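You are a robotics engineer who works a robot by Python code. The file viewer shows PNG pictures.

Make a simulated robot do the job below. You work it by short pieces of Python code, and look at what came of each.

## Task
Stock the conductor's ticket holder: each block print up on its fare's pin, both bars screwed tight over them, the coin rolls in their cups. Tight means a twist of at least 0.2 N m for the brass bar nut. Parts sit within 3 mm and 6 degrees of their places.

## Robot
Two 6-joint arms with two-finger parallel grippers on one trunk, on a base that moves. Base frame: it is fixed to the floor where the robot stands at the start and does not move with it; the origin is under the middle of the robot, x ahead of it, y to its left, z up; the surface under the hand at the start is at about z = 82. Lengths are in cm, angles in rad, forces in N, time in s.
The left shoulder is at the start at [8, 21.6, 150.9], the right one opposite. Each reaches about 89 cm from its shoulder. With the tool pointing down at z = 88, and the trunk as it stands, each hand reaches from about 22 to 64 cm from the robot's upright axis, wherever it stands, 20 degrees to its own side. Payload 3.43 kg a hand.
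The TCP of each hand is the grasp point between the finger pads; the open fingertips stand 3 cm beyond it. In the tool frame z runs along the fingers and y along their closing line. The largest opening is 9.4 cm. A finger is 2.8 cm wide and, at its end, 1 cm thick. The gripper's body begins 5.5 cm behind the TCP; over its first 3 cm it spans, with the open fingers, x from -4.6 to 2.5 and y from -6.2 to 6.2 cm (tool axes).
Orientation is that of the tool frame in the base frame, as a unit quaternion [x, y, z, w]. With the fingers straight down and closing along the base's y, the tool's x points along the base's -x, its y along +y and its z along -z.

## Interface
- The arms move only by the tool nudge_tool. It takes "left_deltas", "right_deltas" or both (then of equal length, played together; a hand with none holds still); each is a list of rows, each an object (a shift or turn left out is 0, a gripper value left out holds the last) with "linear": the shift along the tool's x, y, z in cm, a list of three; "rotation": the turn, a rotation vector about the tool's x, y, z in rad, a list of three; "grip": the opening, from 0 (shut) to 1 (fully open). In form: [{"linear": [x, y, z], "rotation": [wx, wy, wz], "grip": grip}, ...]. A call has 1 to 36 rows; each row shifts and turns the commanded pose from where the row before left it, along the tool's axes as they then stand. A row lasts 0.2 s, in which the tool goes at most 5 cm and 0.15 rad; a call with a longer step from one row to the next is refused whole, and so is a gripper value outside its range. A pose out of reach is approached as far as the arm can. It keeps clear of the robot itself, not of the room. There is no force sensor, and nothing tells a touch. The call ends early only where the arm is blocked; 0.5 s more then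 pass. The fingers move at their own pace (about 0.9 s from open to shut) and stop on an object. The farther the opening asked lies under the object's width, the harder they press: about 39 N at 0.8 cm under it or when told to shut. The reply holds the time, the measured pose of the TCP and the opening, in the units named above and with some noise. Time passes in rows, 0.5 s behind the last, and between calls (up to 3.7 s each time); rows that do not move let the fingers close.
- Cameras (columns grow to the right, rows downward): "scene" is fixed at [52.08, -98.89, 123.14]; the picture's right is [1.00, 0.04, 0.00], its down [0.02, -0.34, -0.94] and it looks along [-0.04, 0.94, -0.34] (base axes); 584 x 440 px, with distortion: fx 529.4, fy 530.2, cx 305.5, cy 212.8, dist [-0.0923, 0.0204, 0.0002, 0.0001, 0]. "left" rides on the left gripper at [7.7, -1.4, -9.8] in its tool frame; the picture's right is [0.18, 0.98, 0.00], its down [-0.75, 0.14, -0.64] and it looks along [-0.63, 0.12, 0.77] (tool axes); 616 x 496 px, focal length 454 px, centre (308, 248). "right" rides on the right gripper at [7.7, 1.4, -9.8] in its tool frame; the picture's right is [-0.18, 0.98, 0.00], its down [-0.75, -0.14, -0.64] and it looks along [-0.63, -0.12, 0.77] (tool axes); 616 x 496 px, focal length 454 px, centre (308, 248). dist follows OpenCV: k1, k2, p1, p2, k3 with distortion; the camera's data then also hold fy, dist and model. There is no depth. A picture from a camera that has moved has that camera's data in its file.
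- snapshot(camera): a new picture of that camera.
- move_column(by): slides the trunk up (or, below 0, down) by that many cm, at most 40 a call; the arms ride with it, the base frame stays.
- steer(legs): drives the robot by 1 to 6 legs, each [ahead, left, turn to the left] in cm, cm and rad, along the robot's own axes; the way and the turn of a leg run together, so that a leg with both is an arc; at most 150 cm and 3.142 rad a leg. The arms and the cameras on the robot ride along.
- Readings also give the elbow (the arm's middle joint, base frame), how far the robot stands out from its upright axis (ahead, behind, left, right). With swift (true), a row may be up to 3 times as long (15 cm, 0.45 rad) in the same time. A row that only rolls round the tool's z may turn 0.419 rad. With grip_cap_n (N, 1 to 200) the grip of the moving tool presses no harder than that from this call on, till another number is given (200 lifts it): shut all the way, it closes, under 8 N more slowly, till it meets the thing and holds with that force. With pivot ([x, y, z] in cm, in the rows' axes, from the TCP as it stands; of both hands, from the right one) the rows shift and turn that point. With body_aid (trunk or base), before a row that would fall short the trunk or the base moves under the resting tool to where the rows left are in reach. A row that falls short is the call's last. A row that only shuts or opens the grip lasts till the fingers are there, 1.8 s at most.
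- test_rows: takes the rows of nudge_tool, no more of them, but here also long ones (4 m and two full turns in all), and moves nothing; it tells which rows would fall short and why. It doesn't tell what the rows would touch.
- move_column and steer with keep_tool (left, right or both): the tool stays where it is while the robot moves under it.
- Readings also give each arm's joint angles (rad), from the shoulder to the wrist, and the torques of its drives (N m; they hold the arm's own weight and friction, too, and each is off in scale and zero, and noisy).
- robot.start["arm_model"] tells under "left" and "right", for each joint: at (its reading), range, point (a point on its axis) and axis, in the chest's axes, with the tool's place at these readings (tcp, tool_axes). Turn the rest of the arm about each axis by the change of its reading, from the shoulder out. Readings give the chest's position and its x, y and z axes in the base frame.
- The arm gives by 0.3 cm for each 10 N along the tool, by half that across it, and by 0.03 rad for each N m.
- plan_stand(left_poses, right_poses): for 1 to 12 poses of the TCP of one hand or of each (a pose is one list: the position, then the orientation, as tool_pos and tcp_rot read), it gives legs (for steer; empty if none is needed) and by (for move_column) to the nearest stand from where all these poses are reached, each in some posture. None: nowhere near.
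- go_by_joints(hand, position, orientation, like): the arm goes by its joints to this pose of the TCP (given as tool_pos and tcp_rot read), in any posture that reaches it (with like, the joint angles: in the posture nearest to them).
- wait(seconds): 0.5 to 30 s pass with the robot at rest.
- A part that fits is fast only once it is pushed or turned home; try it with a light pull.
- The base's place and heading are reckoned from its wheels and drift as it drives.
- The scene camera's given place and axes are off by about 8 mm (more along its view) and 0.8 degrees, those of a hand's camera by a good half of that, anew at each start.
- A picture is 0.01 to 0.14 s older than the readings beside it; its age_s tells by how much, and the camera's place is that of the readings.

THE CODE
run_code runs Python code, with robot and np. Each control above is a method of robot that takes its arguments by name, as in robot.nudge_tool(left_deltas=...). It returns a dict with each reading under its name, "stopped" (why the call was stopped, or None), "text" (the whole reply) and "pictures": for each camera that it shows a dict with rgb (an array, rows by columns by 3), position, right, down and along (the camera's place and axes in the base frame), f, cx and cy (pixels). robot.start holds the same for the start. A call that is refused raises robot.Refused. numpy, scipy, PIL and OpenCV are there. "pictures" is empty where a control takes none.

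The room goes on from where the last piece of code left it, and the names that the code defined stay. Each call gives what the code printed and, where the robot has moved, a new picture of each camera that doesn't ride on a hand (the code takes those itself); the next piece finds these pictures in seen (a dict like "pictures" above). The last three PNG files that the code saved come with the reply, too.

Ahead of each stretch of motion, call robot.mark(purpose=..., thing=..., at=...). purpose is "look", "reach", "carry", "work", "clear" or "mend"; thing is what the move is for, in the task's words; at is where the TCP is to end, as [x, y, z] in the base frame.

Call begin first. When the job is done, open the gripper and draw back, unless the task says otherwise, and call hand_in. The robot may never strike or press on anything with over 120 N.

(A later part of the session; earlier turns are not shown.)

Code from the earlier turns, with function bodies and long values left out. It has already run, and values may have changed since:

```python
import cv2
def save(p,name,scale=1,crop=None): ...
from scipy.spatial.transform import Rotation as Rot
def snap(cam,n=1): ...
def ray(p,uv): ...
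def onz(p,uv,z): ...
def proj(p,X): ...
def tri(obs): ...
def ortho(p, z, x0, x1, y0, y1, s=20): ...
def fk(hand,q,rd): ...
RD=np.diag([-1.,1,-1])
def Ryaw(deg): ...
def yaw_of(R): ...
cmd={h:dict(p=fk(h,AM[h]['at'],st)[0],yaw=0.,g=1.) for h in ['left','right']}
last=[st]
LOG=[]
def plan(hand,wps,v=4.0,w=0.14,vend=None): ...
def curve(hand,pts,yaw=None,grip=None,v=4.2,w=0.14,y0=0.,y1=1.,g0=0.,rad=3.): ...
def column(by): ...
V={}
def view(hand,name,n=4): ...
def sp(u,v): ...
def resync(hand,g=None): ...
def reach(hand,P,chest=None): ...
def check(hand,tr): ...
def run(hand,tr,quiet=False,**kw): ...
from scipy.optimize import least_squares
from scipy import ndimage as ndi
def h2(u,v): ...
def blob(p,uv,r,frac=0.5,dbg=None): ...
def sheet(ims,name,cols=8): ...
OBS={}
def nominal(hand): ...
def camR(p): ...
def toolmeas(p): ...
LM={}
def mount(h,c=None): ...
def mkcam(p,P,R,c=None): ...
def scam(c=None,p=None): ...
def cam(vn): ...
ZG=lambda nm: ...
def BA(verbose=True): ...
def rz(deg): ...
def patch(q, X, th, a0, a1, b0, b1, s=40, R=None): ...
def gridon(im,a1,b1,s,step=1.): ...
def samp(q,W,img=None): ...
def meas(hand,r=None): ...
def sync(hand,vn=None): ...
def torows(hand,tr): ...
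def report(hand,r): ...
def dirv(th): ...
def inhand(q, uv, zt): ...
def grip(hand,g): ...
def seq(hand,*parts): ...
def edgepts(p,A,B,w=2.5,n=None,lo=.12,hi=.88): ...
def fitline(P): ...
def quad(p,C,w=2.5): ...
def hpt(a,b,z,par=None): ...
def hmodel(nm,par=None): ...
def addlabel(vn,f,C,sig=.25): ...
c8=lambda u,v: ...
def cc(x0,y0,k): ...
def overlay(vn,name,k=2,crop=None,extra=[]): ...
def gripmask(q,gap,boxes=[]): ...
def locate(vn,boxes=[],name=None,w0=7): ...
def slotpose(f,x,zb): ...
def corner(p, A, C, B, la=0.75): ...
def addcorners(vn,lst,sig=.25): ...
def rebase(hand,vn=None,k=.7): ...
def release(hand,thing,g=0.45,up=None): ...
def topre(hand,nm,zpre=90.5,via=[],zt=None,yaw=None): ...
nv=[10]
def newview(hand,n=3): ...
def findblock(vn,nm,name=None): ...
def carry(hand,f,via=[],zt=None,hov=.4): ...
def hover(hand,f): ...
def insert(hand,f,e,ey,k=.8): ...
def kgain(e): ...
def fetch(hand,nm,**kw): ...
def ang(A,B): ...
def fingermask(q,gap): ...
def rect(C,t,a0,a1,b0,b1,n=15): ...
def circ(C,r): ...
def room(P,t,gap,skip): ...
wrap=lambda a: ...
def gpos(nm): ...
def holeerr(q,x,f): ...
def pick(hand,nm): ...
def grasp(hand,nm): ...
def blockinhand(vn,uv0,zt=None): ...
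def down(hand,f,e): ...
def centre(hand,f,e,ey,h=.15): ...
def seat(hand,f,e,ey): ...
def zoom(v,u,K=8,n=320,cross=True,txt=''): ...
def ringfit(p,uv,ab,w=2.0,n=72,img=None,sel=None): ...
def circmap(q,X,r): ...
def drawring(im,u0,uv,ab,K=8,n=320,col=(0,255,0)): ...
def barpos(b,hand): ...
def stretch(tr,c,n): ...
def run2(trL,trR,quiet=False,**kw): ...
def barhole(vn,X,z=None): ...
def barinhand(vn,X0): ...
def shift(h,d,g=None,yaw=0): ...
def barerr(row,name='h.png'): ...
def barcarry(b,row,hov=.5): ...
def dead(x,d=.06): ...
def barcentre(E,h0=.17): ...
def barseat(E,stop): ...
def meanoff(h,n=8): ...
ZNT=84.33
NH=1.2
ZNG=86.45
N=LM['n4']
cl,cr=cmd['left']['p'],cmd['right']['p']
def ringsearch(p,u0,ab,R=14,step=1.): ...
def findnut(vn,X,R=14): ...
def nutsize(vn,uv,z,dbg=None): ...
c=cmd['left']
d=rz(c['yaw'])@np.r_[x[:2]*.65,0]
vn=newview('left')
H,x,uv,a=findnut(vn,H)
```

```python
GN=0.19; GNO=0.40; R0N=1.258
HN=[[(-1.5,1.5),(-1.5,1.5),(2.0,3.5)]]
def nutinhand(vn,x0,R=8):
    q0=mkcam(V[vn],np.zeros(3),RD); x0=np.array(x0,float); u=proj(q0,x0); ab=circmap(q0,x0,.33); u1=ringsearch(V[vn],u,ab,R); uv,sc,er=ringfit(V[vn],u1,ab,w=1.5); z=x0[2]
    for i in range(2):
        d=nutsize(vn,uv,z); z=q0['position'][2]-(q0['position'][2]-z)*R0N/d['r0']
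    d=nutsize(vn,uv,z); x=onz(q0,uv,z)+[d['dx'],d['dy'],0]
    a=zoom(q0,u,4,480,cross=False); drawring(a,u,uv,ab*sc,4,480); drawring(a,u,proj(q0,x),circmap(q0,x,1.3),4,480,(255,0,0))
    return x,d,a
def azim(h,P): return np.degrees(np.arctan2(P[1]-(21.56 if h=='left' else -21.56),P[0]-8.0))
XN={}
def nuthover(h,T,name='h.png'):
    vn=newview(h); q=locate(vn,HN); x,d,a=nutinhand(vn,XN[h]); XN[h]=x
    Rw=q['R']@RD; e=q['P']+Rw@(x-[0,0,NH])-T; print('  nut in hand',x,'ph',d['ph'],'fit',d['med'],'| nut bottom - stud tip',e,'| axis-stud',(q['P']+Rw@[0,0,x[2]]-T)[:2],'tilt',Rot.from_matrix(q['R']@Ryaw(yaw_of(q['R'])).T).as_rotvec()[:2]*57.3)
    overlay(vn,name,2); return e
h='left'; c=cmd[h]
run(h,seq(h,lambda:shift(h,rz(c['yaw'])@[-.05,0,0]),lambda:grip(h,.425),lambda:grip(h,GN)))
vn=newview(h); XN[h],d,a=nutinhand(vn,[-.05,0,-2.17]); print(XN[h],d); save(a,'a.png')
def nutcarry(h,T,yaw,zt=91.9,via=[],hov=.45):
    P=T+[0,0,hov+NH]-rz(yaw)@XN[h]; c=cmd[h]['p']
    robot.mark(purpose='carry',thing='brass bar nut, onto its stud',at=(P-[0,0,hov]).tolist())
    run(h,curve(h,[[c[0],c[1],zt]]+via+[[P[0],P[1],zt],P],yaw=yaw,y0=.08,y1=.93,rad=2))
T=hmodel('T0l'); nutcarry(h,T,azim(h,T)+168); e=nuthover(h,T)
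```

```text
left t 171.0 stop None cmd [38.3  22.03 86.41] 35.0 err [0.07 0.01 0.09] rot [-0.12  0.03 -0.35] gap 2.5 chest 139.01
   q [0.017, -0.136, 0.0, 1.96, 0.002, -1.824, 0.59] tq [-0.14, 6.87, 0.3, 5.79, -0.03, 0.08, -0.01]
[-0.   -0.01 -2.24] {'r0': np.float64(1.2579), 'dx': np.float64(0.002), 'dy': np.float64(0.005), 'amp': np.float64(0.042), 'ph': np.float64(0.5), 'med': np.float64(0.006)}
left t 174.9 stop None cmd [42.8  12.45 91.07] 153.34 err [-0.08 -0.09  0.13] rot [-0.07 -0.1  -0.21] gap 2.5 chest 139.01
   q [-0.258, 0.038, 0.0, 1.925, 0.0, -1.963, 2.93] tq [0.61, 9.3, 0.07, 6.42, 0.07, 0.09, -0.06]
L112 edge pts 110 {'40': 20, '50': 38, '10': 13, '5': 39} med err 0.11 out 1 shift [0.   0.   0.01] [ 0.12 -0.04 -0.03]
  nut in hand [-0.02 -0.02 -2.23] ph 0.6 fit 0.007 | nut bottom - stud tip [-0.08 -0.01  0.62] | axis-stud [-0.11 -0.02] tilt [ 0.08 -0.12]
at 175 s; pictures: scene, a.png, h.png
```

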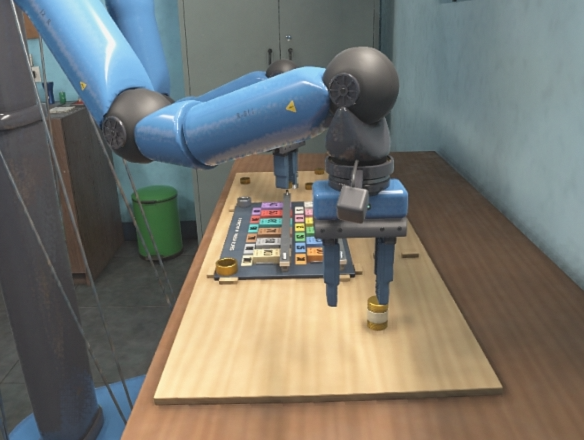

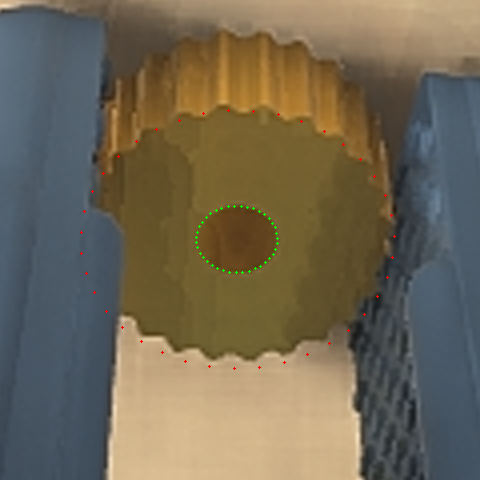

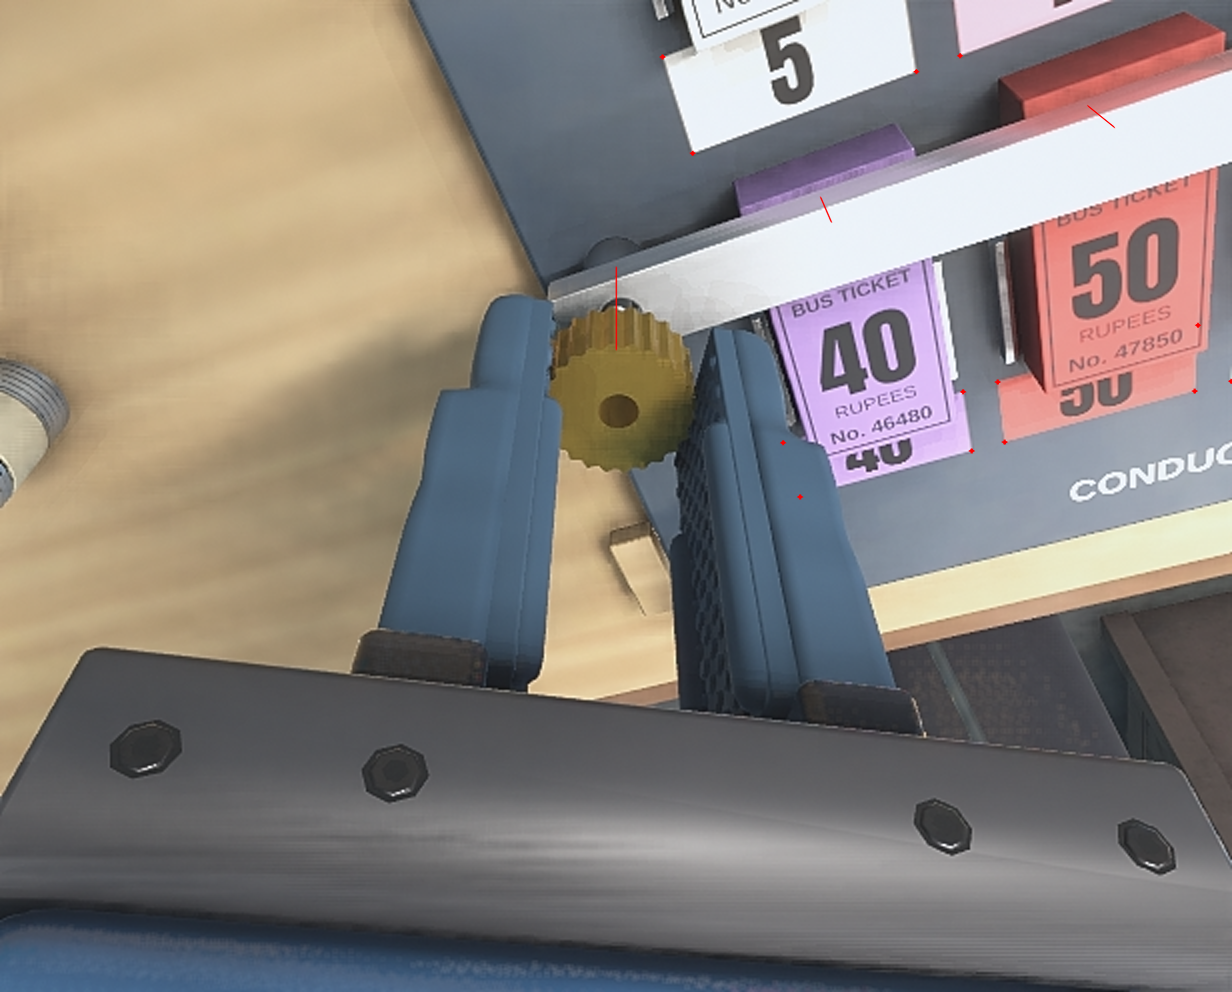

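```python
def small(e):
    n=np.hypot(*e[:2]); return np.r_[e[:2]*(0 if n<.04 else max(.45,1-.1/n)),0]
def nutcentre(h,T,e,h0=.12):
    run(h,plan(h,[(cmd[h]['p']-small(e)-[0,0,max(0,e[2]-h0)],None,None,.4)]),quiet=True); return nuthover(h,T)
e=nutcentre(h,T,e); ZFREE=cmd[h]['p'][2]-e[2]
if np.hypot(*e[:2])<.09:
    run(h,plan(h,[(cmd[h]['p']-[0,0,e[2]+.45],None,None,.2)])); e=nuthover(h,T); print('commanded depth',cmd[h]['p'][2]-ZFREE)
```

```text
L113 edge pts 114 {'40': 21, '50': 37, '10': 16, '5': 40} med err 0.14 out 0 shift [-0.05  0.03 -0.03] [ 0.13 -0.03 -0.03]
  nut in hand [-0.02 -0.02 -2.22] ph 0.6 fit 0.007 | nut bottom - stud tip [-0.03  0.09  0.05] | axis-stud [-0.06  0.09] tilt [ 0.04 -0.15]
at 176 s; pictures: scene, h.png
```

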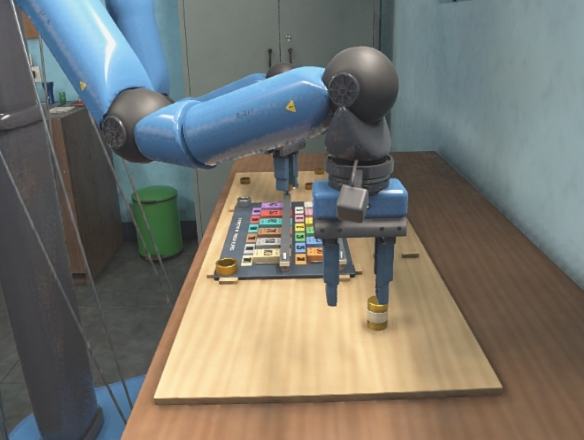

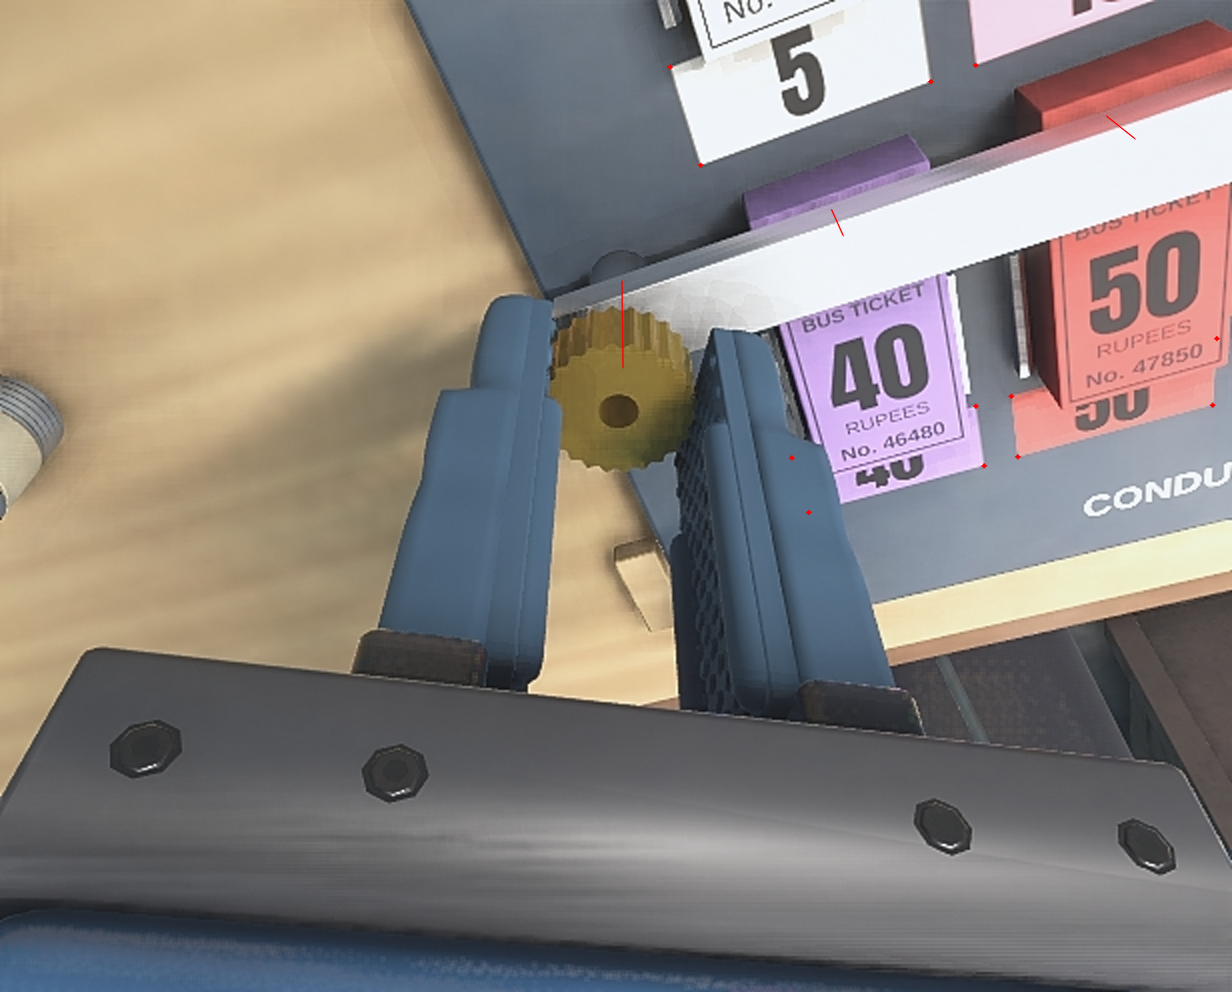

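```python
run(h,plan(h,[(cmd[h]['p']+[.01,-.035,-.05],None,None,.2),(cmd[h]['p']+[.01,-.035,-.5],None,None,.2)])); e=nuthover(h,T); print('commanded depth',cmd[h]['p'][2]-ZFREE)
```

```text
left t 176.9 stop None cmd [42.84 12.42 90.07] 153.34 err [-0.11  0.05  0.1 ] rot [-0.09 -0.15 -0.33] gap 2.5 chest 139.01
   q [-0.257, 0.033, 0.0, 1.899, 0.0, -1.93, 2.927] tq [-0.12, 9.38, 0.16, 5.99, -0.09, 0.02, -0.01]
L114 edge pts 117 {'40': 21, '50': 37, '10': 18, '5': 41} med err 0.12 out 1 shift [-0.02 -0.03  0.03] [ 0.08 -0.03  0.  ]
  nut in hand [-0.02 -0.01 -2.22] ph 0.6 fit 0.007 | nut bottom - stud tip [-0.03  0.01 -0.4 ] | axis-stud [-0.06  0.01] tilt [ 0.04 -0.15]
commanded depth -0.4547308598245934
at 177 s; pictures: scene, h.png
```

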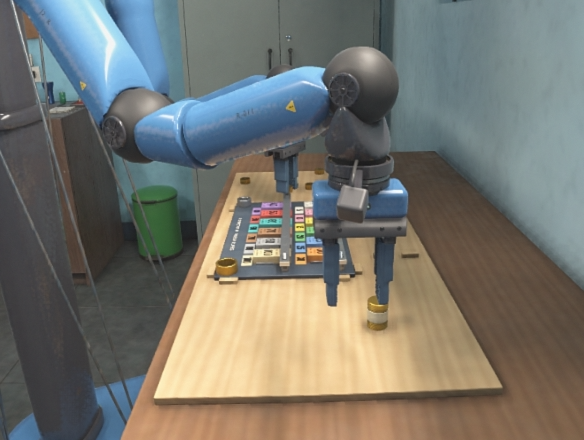

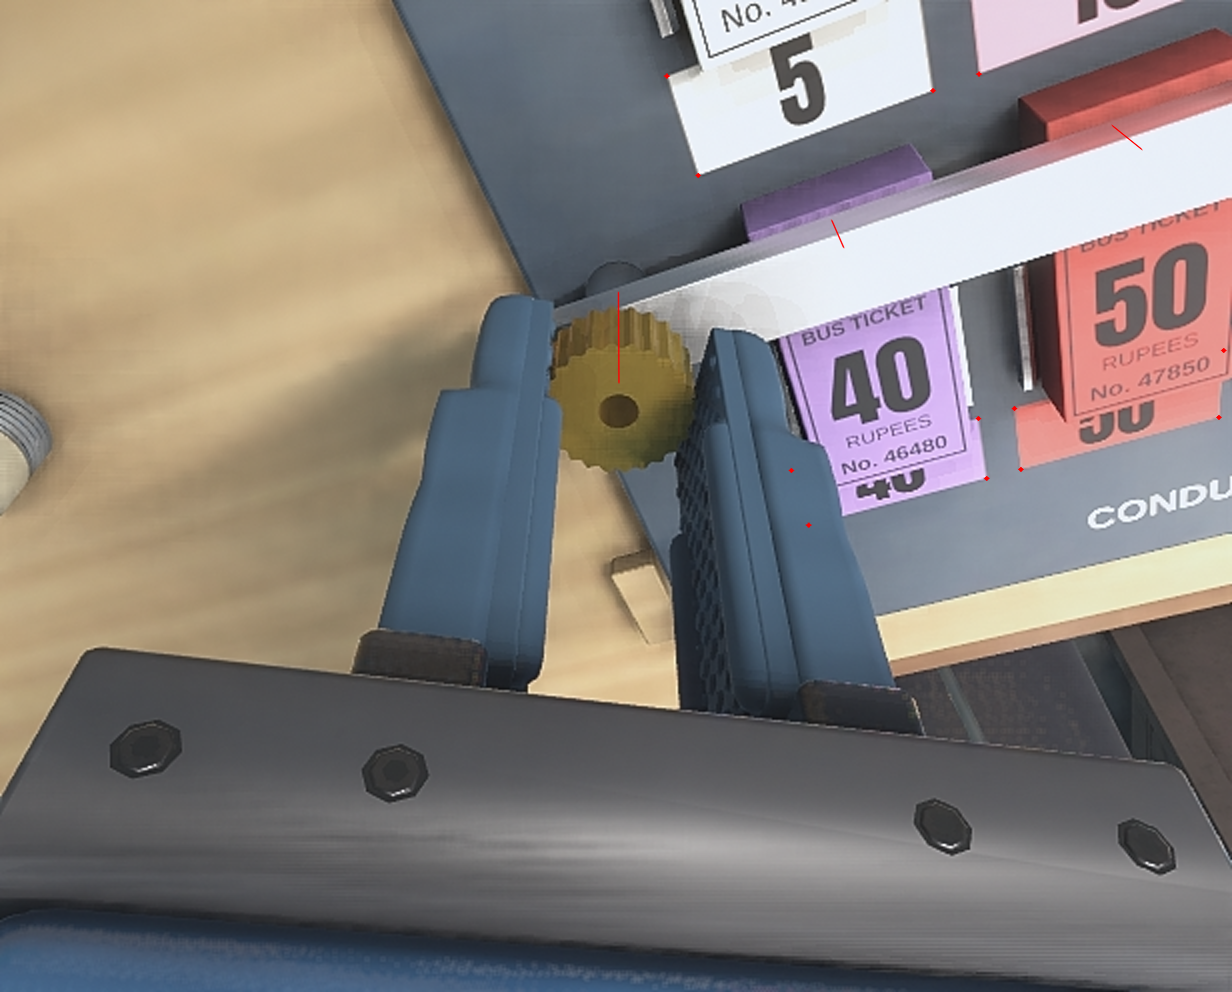

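```python
run(h,plan(h,[(cmd[h]['p']+[0,0,-.45],None,None,.2)])); e=nuthover(h,T); print('commanded depth',cmd[h]['p'][2]-ZFREE)
```

```text
left t 177.7 stop None cmd [42.84 12.42 89.62] 153.34 err [-0.1  -0.07  0.18] rot [-0.09 -0.15 -0.3 ] gap 2.5 chest 139.02
   q [-0.258, 0.03, 0.0, 1.892, 0.0, -1.92, 2.929] tq [-0.38, 7.38, 0.27, 4.36, 0.15, -0.03, -0.03]
L115 edge pts 111 {'40': 21, '50': 29, '10': 20, '5': 41} med err 0.12 out 1 shift [0.   0.08 0.06] [ 0.04 -0.08 -0.09]
  nut in hand [-0.03 -0.02 -2.22] ph 0.6 fit 0.008 | nut bottom - stud tip [ 0.03 -0.01 -0.7 ] | axis-stud [-0.   -0.01] tilt [-0.01 -0.22]
commanded depth -0.9047308598245962
at 178 s; pictures: scene, h.png
```

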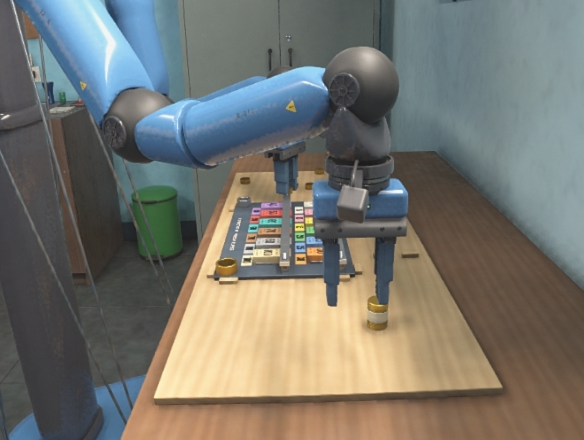

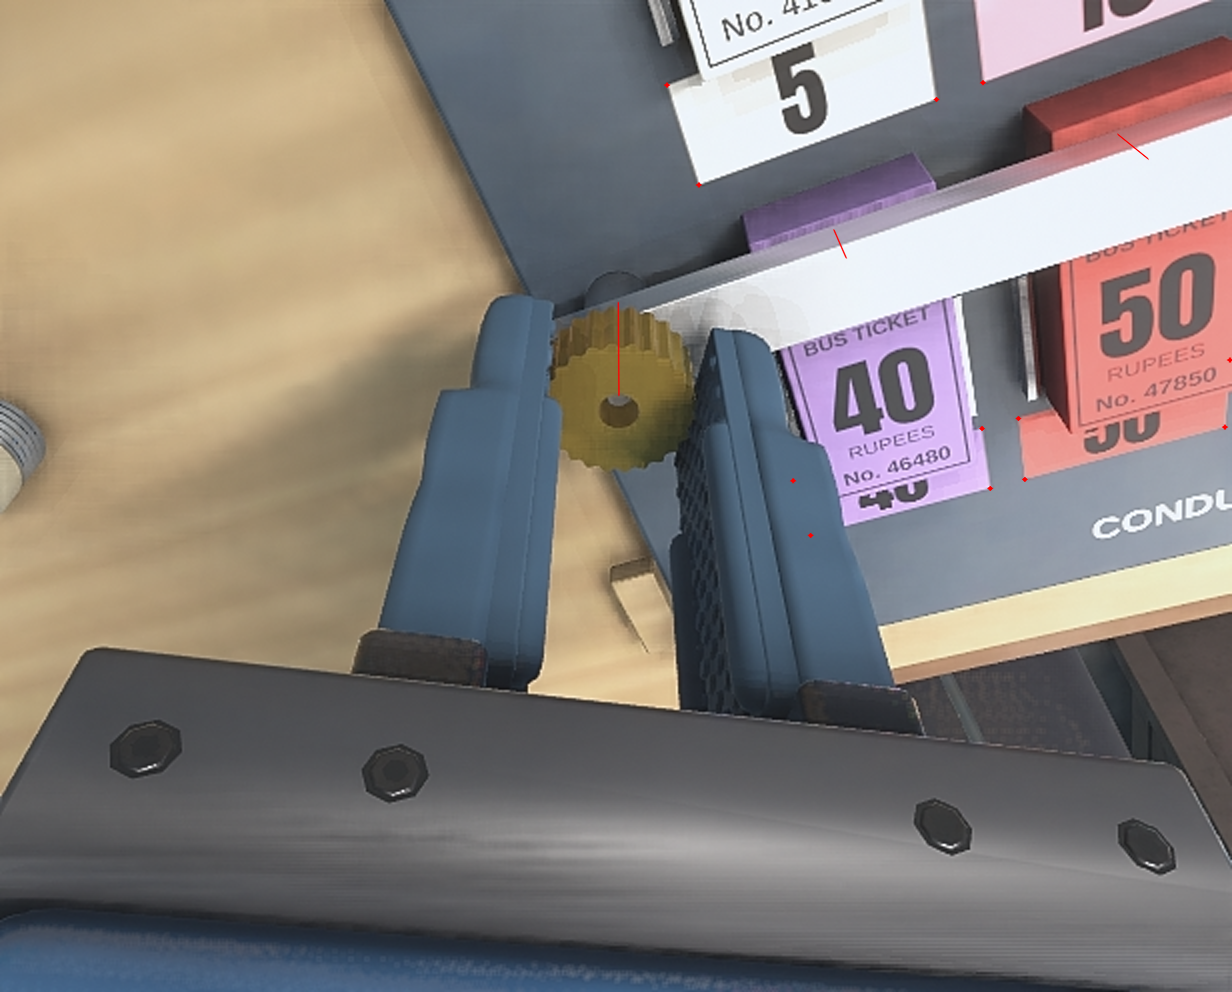

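```python
def roll(h,deg,g=None,w=.4):
    c=cmd[h]; n=int(np.ceil(abs(np.radians(deg))/w)); return [(c['p'].copy(),c['yaw']+deg*k/n,c['g'] if g is None else g) for k in range(1,n+1)]
def twist(h,r=None):
    r=last[0] if r is None else r; y=yaw_of(meas(h,r)[1]); print('  roll torque',r[h+'_joint torques'][6],'lag deg',round(wrap(y-cmd[h]['yaw']),2),'elbow',r[h+'_joint torques'][3],'gap',r[h+'_finger_gap'],'q7',r[h+'_joint angles'][6],'t',r['t'])
robot.mark(purpose='work',thing='brass bar nut, screw it down',at=(cmd[h]['p']-[0,0,.3]).tolist())
run(h,roll(h,-160)); twist(h); e=nuthover(h,T)
```

```text
left t 179.6 stop None cmd [42.84 12.42 89.62] -6.66 err [-0.1  -0.07  0.18] rot [0.08 0.15 0.07] gap 2.5 chest 139.13
   q [-0.257, 0.033, 0.0, 1.887, 0.0, -1.922, 0.141] tq [-0.21, 8.33, 0.28, 4.58, 0.06, 0.23, -0.11]
  roll torque -0.11 lag deg 0.07 elbow 4.58 gap 2.5 q7 0.141 t 179.6
L116 edge pts 59 {'10': 35, '5': 13, '15': 11} med err 0.09 out 2 shift [0.04 0.08 0.03] [-0.01 -0.01  0.01]
  nut in hand [-0.04 -0.02 -2.19] ph 0.6 fit 0.005 | nut bottom - stud tip [-0.06  0.   -0.67] | axis-stud [-0.02  0.02] tilt [0.05 0.09]
at 180 s; pictures: scene, h.png
```

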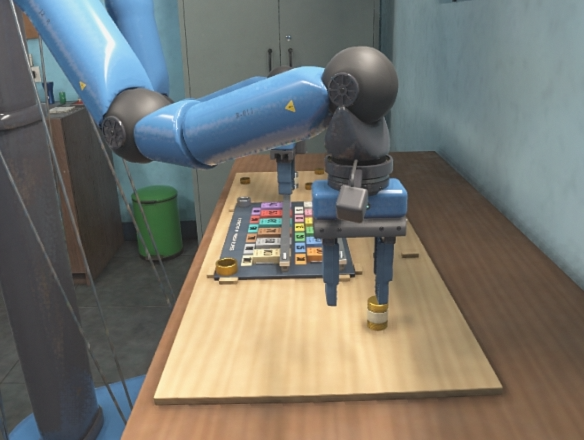

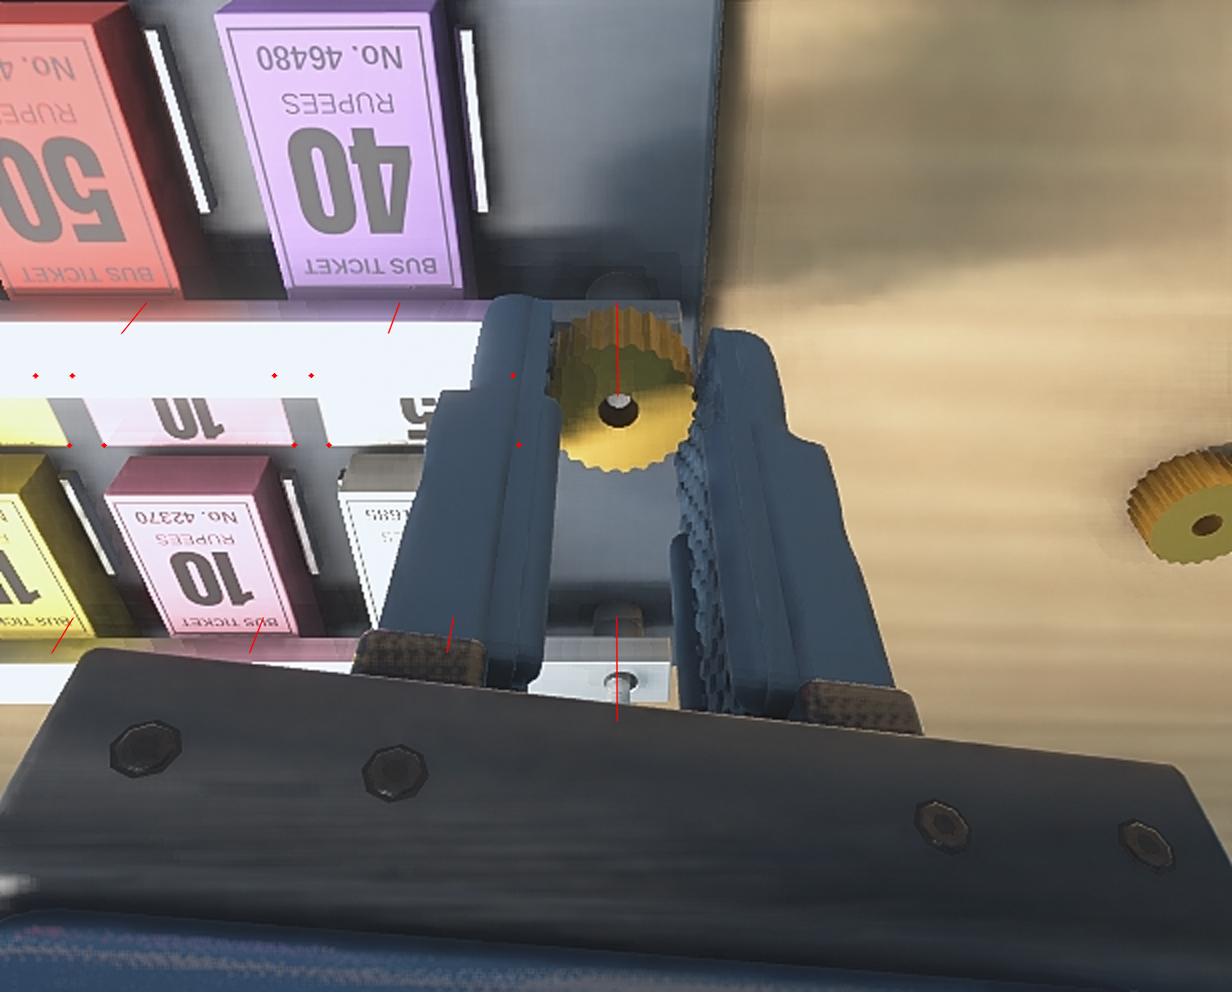

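```python
run(h,roll(h,-176)); twist(h); e=nuthover(h,T)
def holezooms(vs,name='a.png',cols=4):
    ims=[]
    for v in vs:
        q0=mkcam(V[v],np.zeros(3),RD); x,d,_=nutinhand(v,XN[V[v]['hand']],12); u=proj(q0,x); a=zoom(q0,u,10,320,cross=False,txt=v)
        for dz in (0,-.2,-.4,-.6):
            y=int((proj(q0,x+[.2,0,dz])[1]-u[1])*10+160); cv2.line(a,(20,y),(70,y),(255,0,0),1); cv2.putText(a,str(dz),(0,y-2),0,.4,(255,255,255)); a[y,70:250:8]=(255,0,0)
        ims.append(a)
    sheet(ims,name,min(cols,len(ims)))
holezooms(['L114','L115','L116','L117'])
```

```text
left t 181.6 stop None cmd [42.84 12.42 89.62] -182.66 err [-0.06 -0.07  0.15] rot [ 0.08  0.09 -0.28] gap 2.5 chest 139.13
   q [-0.258, 0.033, 0.0, 1.885, 0.0, -1.92, -2.934] tq [0.24, 10.06, 0.13, 5.44, -0.08, 0.59, -0.08]
  roll torque -0.08 lag deg -0.28 elbow 5.44 gap 2.5 q7 -2.934 t 181.6
L117 edge pts 118 {'50': 19, '5': 44, '60': 24, '10': 31} med err 0.1 out 3 shift [-0.    0.03  0.  ] [ 0.02 -0.13 -0.08]
  nut in hand [-0.03 -0.02 -2.21] ph 0.4 fit 0.007 | nut bottom - stud tip [ 0.04  0.01 -0.78] | axis-stud [ 0.01 -0.01] tilt [ 0.08 -0.04]
at 182 s; pictures: scene, h.png, a.png
```

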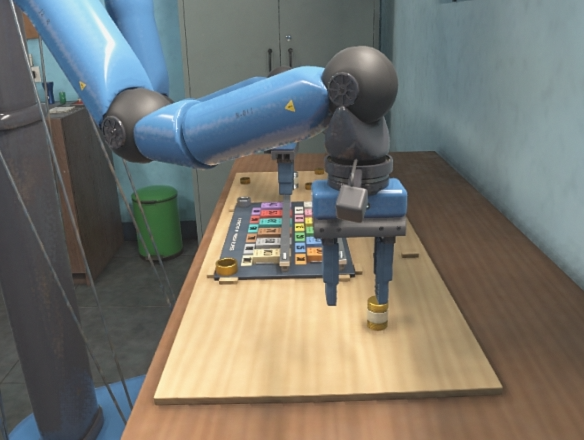

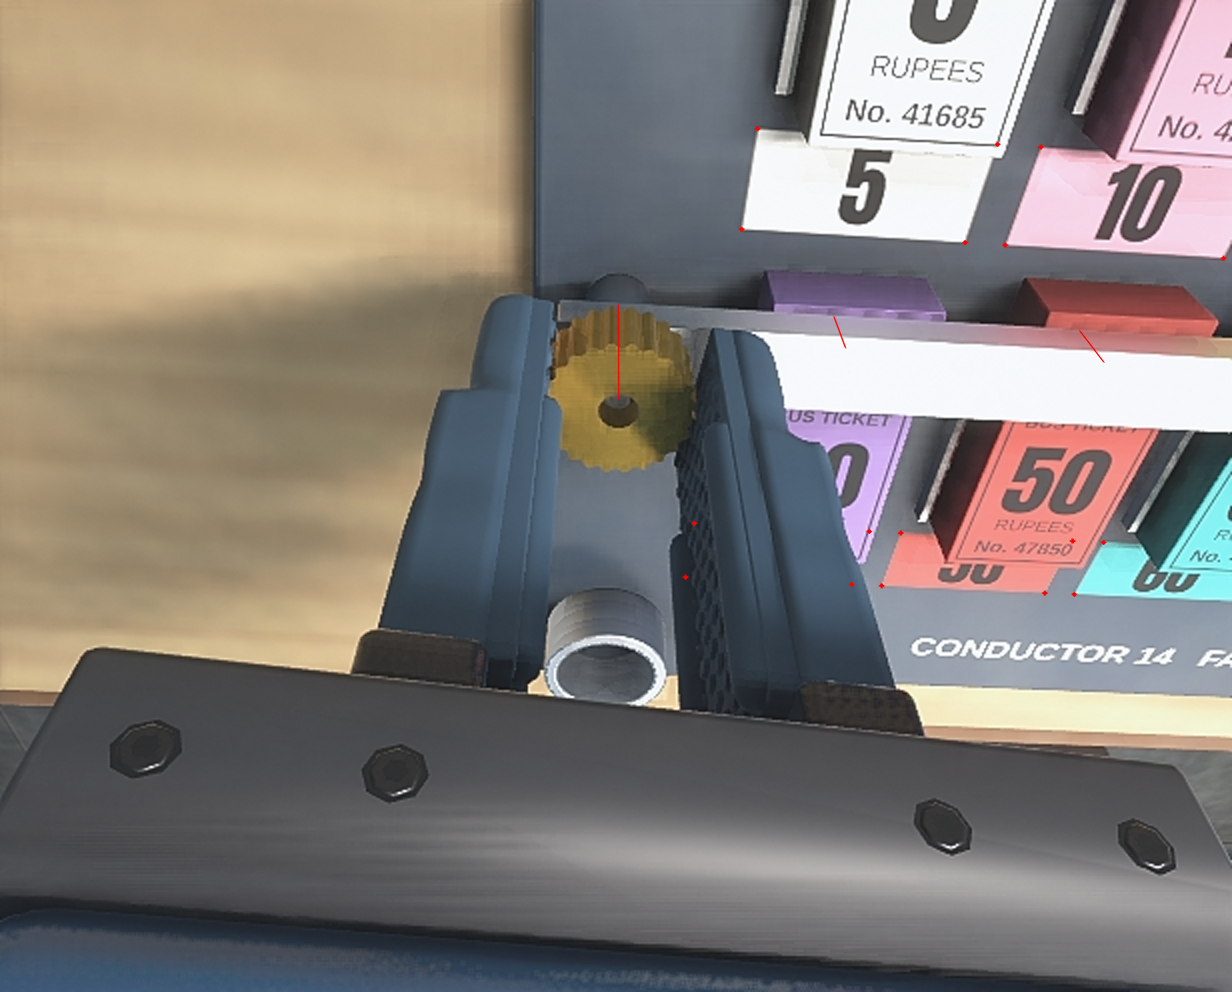

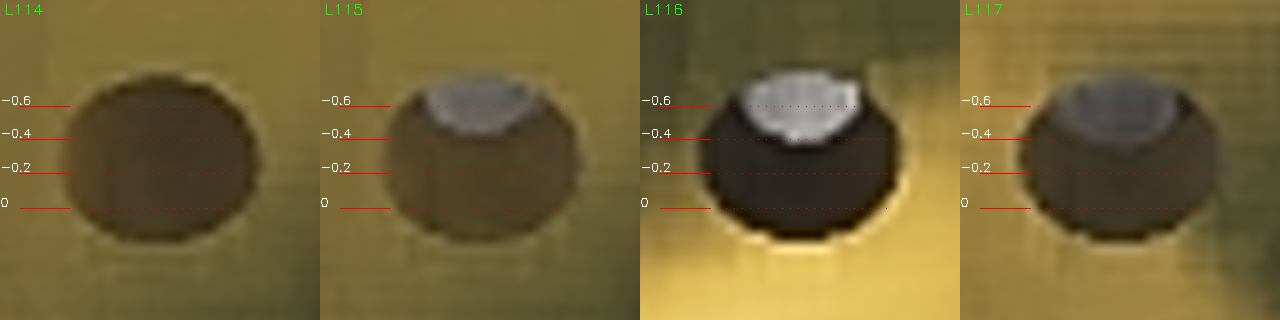

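```python
GRO=0.37; SPAN=336.
def windback(h,deg,dz):
    c=cmd[h]; t=[(c['p']+[0,0,dz],c['yaw']+8,c['g'])]; n=int(np.ceil(np.radians(deg-8)/.415))
    return t+[(t[0][0].copy(),c['yaw']+8+(deg-8)*k/n,c['g']) for k in range(1,n+1)]
def stroke(h,T,dz,deg=SPAN,cap=16,dxy=(0,0)):
    back=azim(h,T)+168-cmd[h]['yaw']
    def wb():
        t=windback(h,back,dz); return [(p+np.r_[dxy,0],y,g) for p,y,g in t]
    tr=seq(h,lambda:grip(h,GRO),wb,lambda:grip(h,GN),lambda:roll(h,-deg,w=.415))
    r=run(h,tr,quiet=True,grip_cap_n=cap); twist(h); return r
TURN=336.
stroke(h,T,0); TURN+=336; e=nuthover(h,T); va='L%d'%nv[0]
assert abs(last[0][h+'_joint torques'][6])<.25
stroke(h,T,-.09); TURN+=336; e=nuthover(h,T)
holezooms(['L115','L117',va,'L%d'%nv[0]])
```

```text
roll torque 0.03 lag deg -0.05 elbow 6.97 gap 2.44 q7 -2.929 t 190.1
L118 edge pts 117 {'50': 18, '5': 44, '60': 24, '10': 31} med err 0.11 out 2 shift [ 0.01  0.03 -0.03] [ 0.03 -0.15 -0.04]
  nut in hand [-0.01 -0.02 -2.11] ph -6.6 fit 0.008 | nut bottom - stud tip [ 0.04  0.01 -0.87] | axis-stud [ 0.03 -0.01] tilt [ 0.25 -0.02]
  roll torque -0.01 lag deg -0.13 elbow 7.11 gap 2.44 q7 -2.932 t 198.2
L119 edge pts 117 {'50': 19, '5': 44, '60': 23, '10': 31} med err 0.1 out 2 shift [-0.03 -0.01 -0.02] [ 0.01 -0.05  0.01]
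  nut in hand [-0.11 -0.02 -2.1 ] ph -4.3 fit 0.007 | nut bottom - stud tip [ 0.06  0.01 -0.95] | axis-stud [-0.06 -0.01] tilt [-0.07 -0.26]
at 198 s; pictures: scene, h.png, a.png
```

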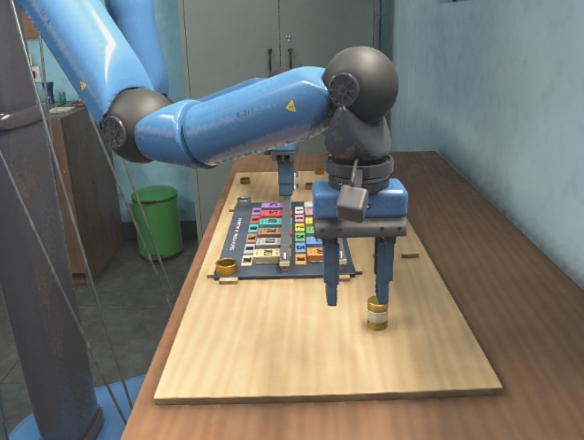

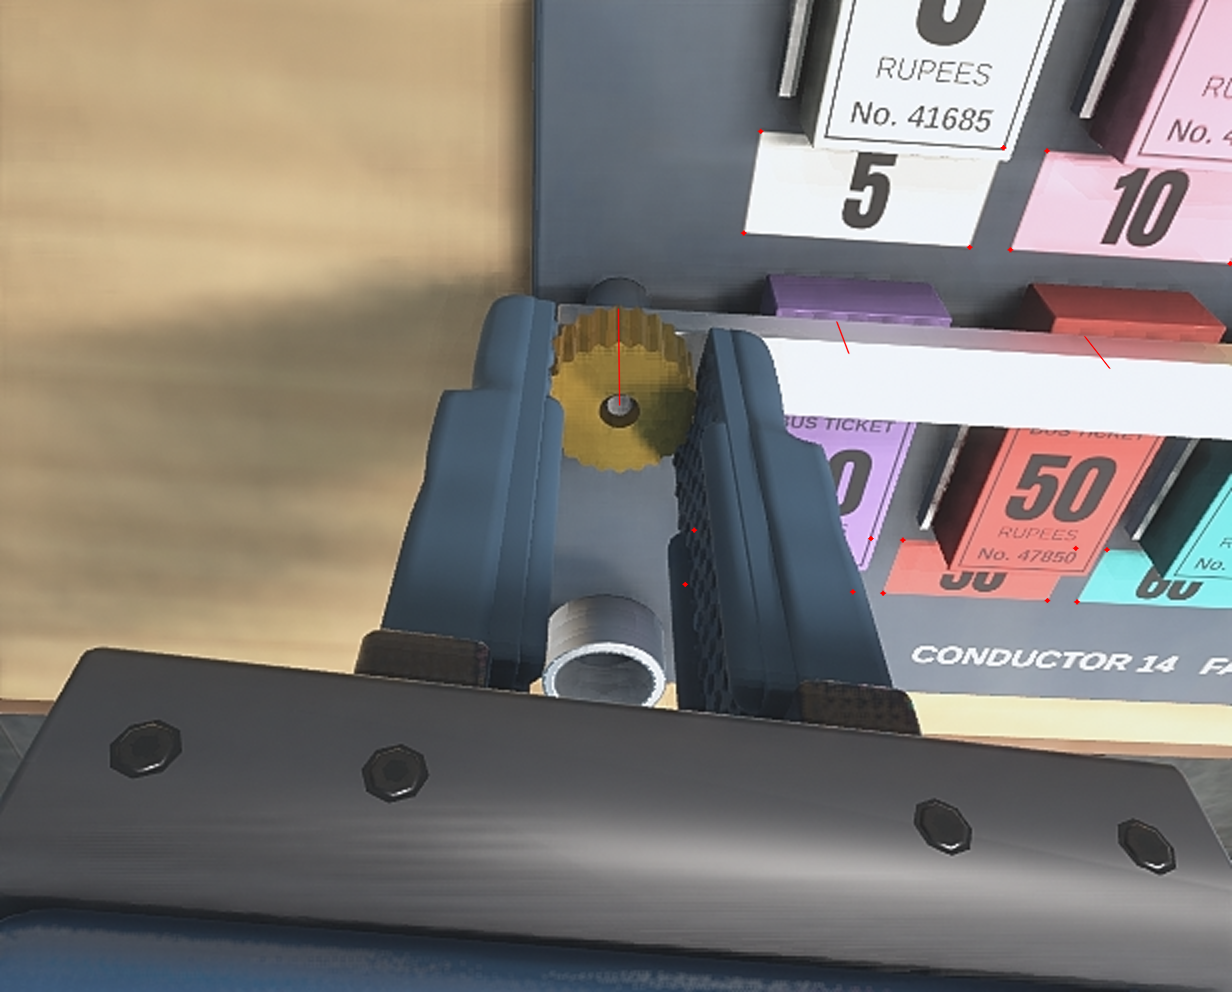

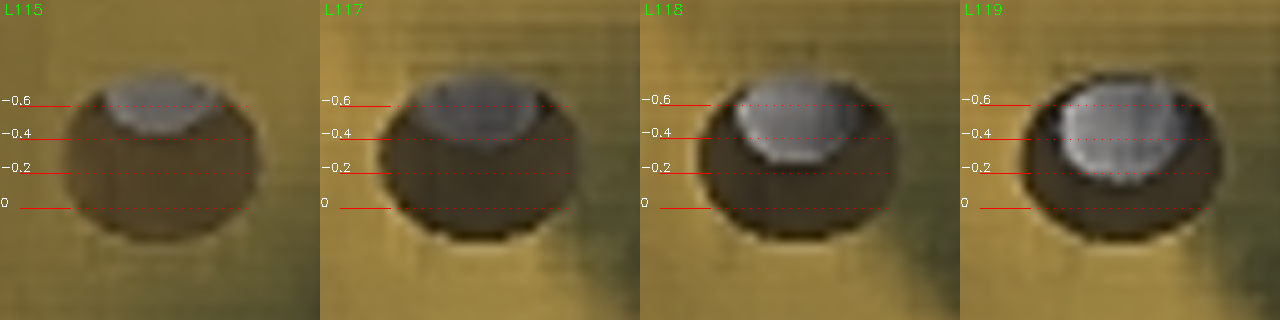

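```python
def tq(h): return last[0][h+'_joint torques'][6]
stroke(h,T,-.09); TURN+=336; e=nuthover(h,T); vs=['L%d'%nv[0]]
if abs(tq(h))<.22:
    stroke(h,T,-.09,deg=84); TURN+=84
    for i in range(3):
        if abs(tq(h))>.22: break
        run(h,roll(h,-84),quiet=True); twist(h); TURN+=84
    e=nuthover(h,T); vs.append('L%d'%nv[0])
print(TURN); holezooms(['L119']+vs)
```

```text
roll torque -0.08 lag deg -0.31 elbow 8.1 gap 2.52 q7 -2.936 t 206.6
L120 edge pts 115 {'50': 18, '5': 44, '60': 22, '10': 31} med err 0.08 out 3 shift [-0.04  0.04  0.01] [-0.01 -0.04 -0.02]
  nut in hand [-0.04 -0.01 -2.05] ph 5.3 fit 0.007 | nut bottom - stud tip [ 0.04  0.01 -1.06] | axis-stud [-0.01 -0.01] tilt [ 0.07 -0.09]
  roll torque -0.09 lag deg -0.15 elbow 5.82 gap 2.51 q7 1.466 t 212.6
  roll torque -0.12 lag deg 0.07 elbow 6.92 gap 2.52 q7 0.003 t 214.2
  roll torque -0.11 lag deg 0.05 elbow 5.89 gap 2.53 q7 -1.464 t 215.6
  roll torque -0.04 lag deg -0.26 elbow 6.51 gap 2.46 q7 -2.934 t 216.8
L121 edge pts 115 {'50': 17, '5': 44, '60': 23, '10': 31} med err 0.1 out 3 shift [ 0.06  0.03 -0.01] [ 0.01 -0.06  0.01]
  nut in hand [ 0.1  -0.02 -2.14] ph 6.6 fit 0.007 | nut bottom - stud tip [ 0.06  0.01 -1.07] | axis-stud [ 0.15 -0.01] tilt [ 0.07 -0.21]
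1680.0
at 217 s; pictures: scene, h.png, a.png
```

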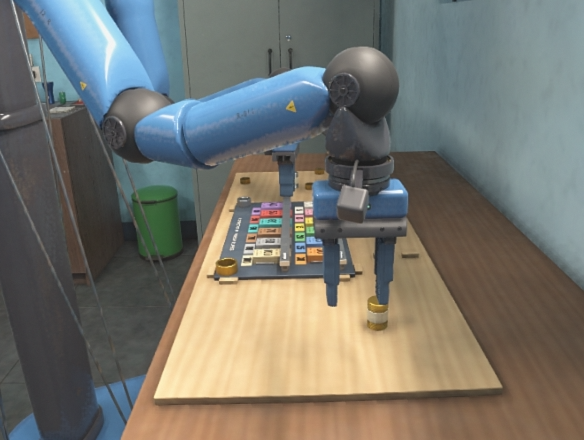

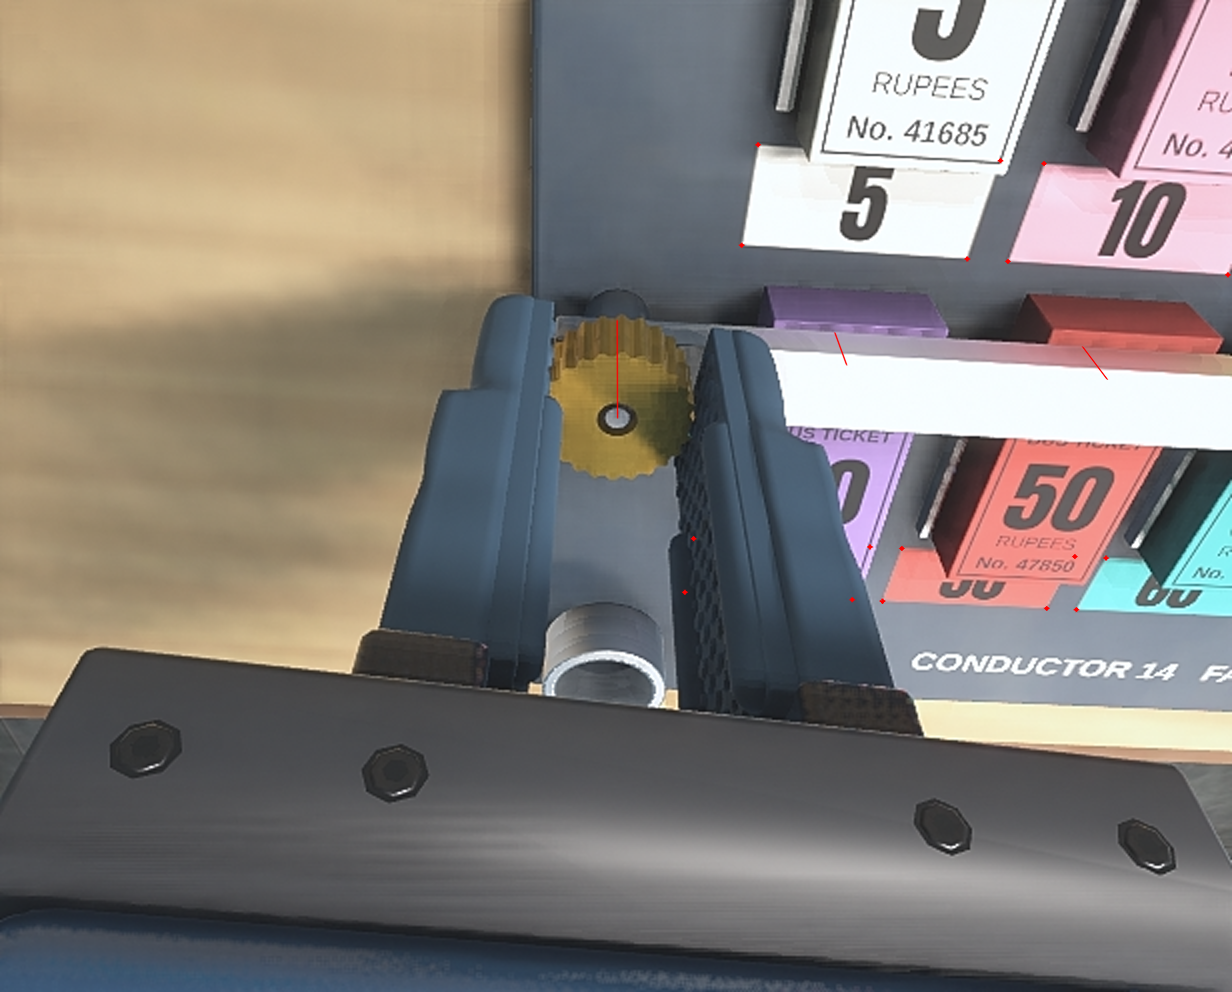

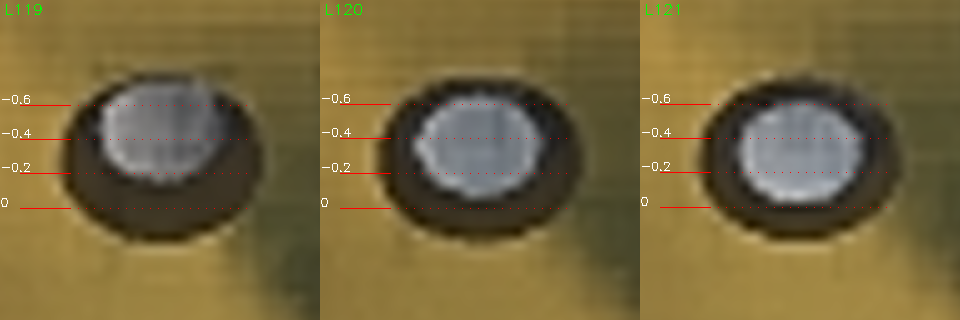

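```python
def gauge(vn,x0=None,show=None):
    """height of the stud's tip relative to the nut's top"""
    h=V[vn]['hand']; q0=mkcam(V[vn],np.zeros(3),RD); x,d,_=nutinhand(vn,XN[h] if x0 is None else x0,12); u=proj(q0,x)
    im=V[vn]['rgb'].astype(np.float32); a=np.radians(np.linspace(-65,65,27)); best=[]
    dzs=np.arange(-.55,.3,.005)
    for dz in dzs:
        P=[x+np.c_[r*np.cos(a),r*np.sin(a),0*a+dz] for r in (.2-.025,.2+.025)]; U=[proj(q0,p).astype(np.float32)[None] for p in P]
        vi,vo=[cv2.remap(im,k[...,0],k[...,1],cv2.INTER_CUBIC)[0] for k in U]; best.append(np.mean(np.log(vi[:,2]+8)-np.log(vo[:,2]+8)))
    dz=dzs[np.argmax(best)]
    if show is not None:
        z=zoom(q0,u,10,320,cross=False,txt=vn); drawring(z,u,proj(q0,x+[0,0,dz]),circmap(q0,x+[0,0,dz],.2),10,320,(255,0,0)); drawring(z,u,u,circmap(q0,x,.33),10,320); show.append(z)
    return round(dz,3),d['ph'],x
ims=[]
for v in ['L115','L116','L117','L118','L119','L120','L121']:
    g=gauge(v,show=ims); q=cam(v); print(v,g,'world phase',round((g[1]+yaw_of(q['R']))%15,1),V[v]['rd']['left_finger_gap'])
sheet(ims,'a.png',4)
print([ (r['left_joint torques'][6],r['left_finger_gap']) for hh,c,r in LOG[-10:]])
```

```text
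L115 (np.float64(-0.435), np.float64(0.6), array([-0.02, -0.02, -2.22])) world phase 3.5 2.5
code76:9: RuntimeWarning: invalid value encountered in log
  vi,vo=[cv2.remap(im,k[...,0],k[...,1],cv2.INTER_CUBIC)[0] for k in U]; best.append(np.mean(np.log(vi[:,2]+8)-np.log(vo[:,2]+8)))
L116 (np.float64(0.1), np.float64(0.6), array([-0.03, -0.02, -2.2 ])) world phase 9.0 2.5
L117 (np.float64(0.12), np.float64(0.4), array([-0.03, -0.02, -2.21])) world phase 12.4 2.5
L118 (np.float64(-0.255), np.float64(-6.6), array([-0.01, -0.02, -2.12])) world phase 5.7 2.44
L119 (np.float64(-0.155), np.float64(-4.3), array([-0.11, -0.02, -2.1 ])) world phase 8.0 2.44
L120 (np.float64(-0.065), np.float64(5.3), array([-0.04, -0.02, -2.05])) world phase 2.3 2.52
L121 (np.float64(-0.025), np.float64(6.6), array([ 0.1 , -0.02, -2.14])) world phase 3.7 2.46
[(-0.03, 2.5), (-0.11, 2.5), (-0.08, 2.5), (0.03, 2.44), (-0.01, 2.44), (-0.08, 2.52), (-0.09, 2.51), (-0.12, 2.52), (-0.11, 2.53), (-0.04, 2.46)]
at 217 s; pictures: a.png
```

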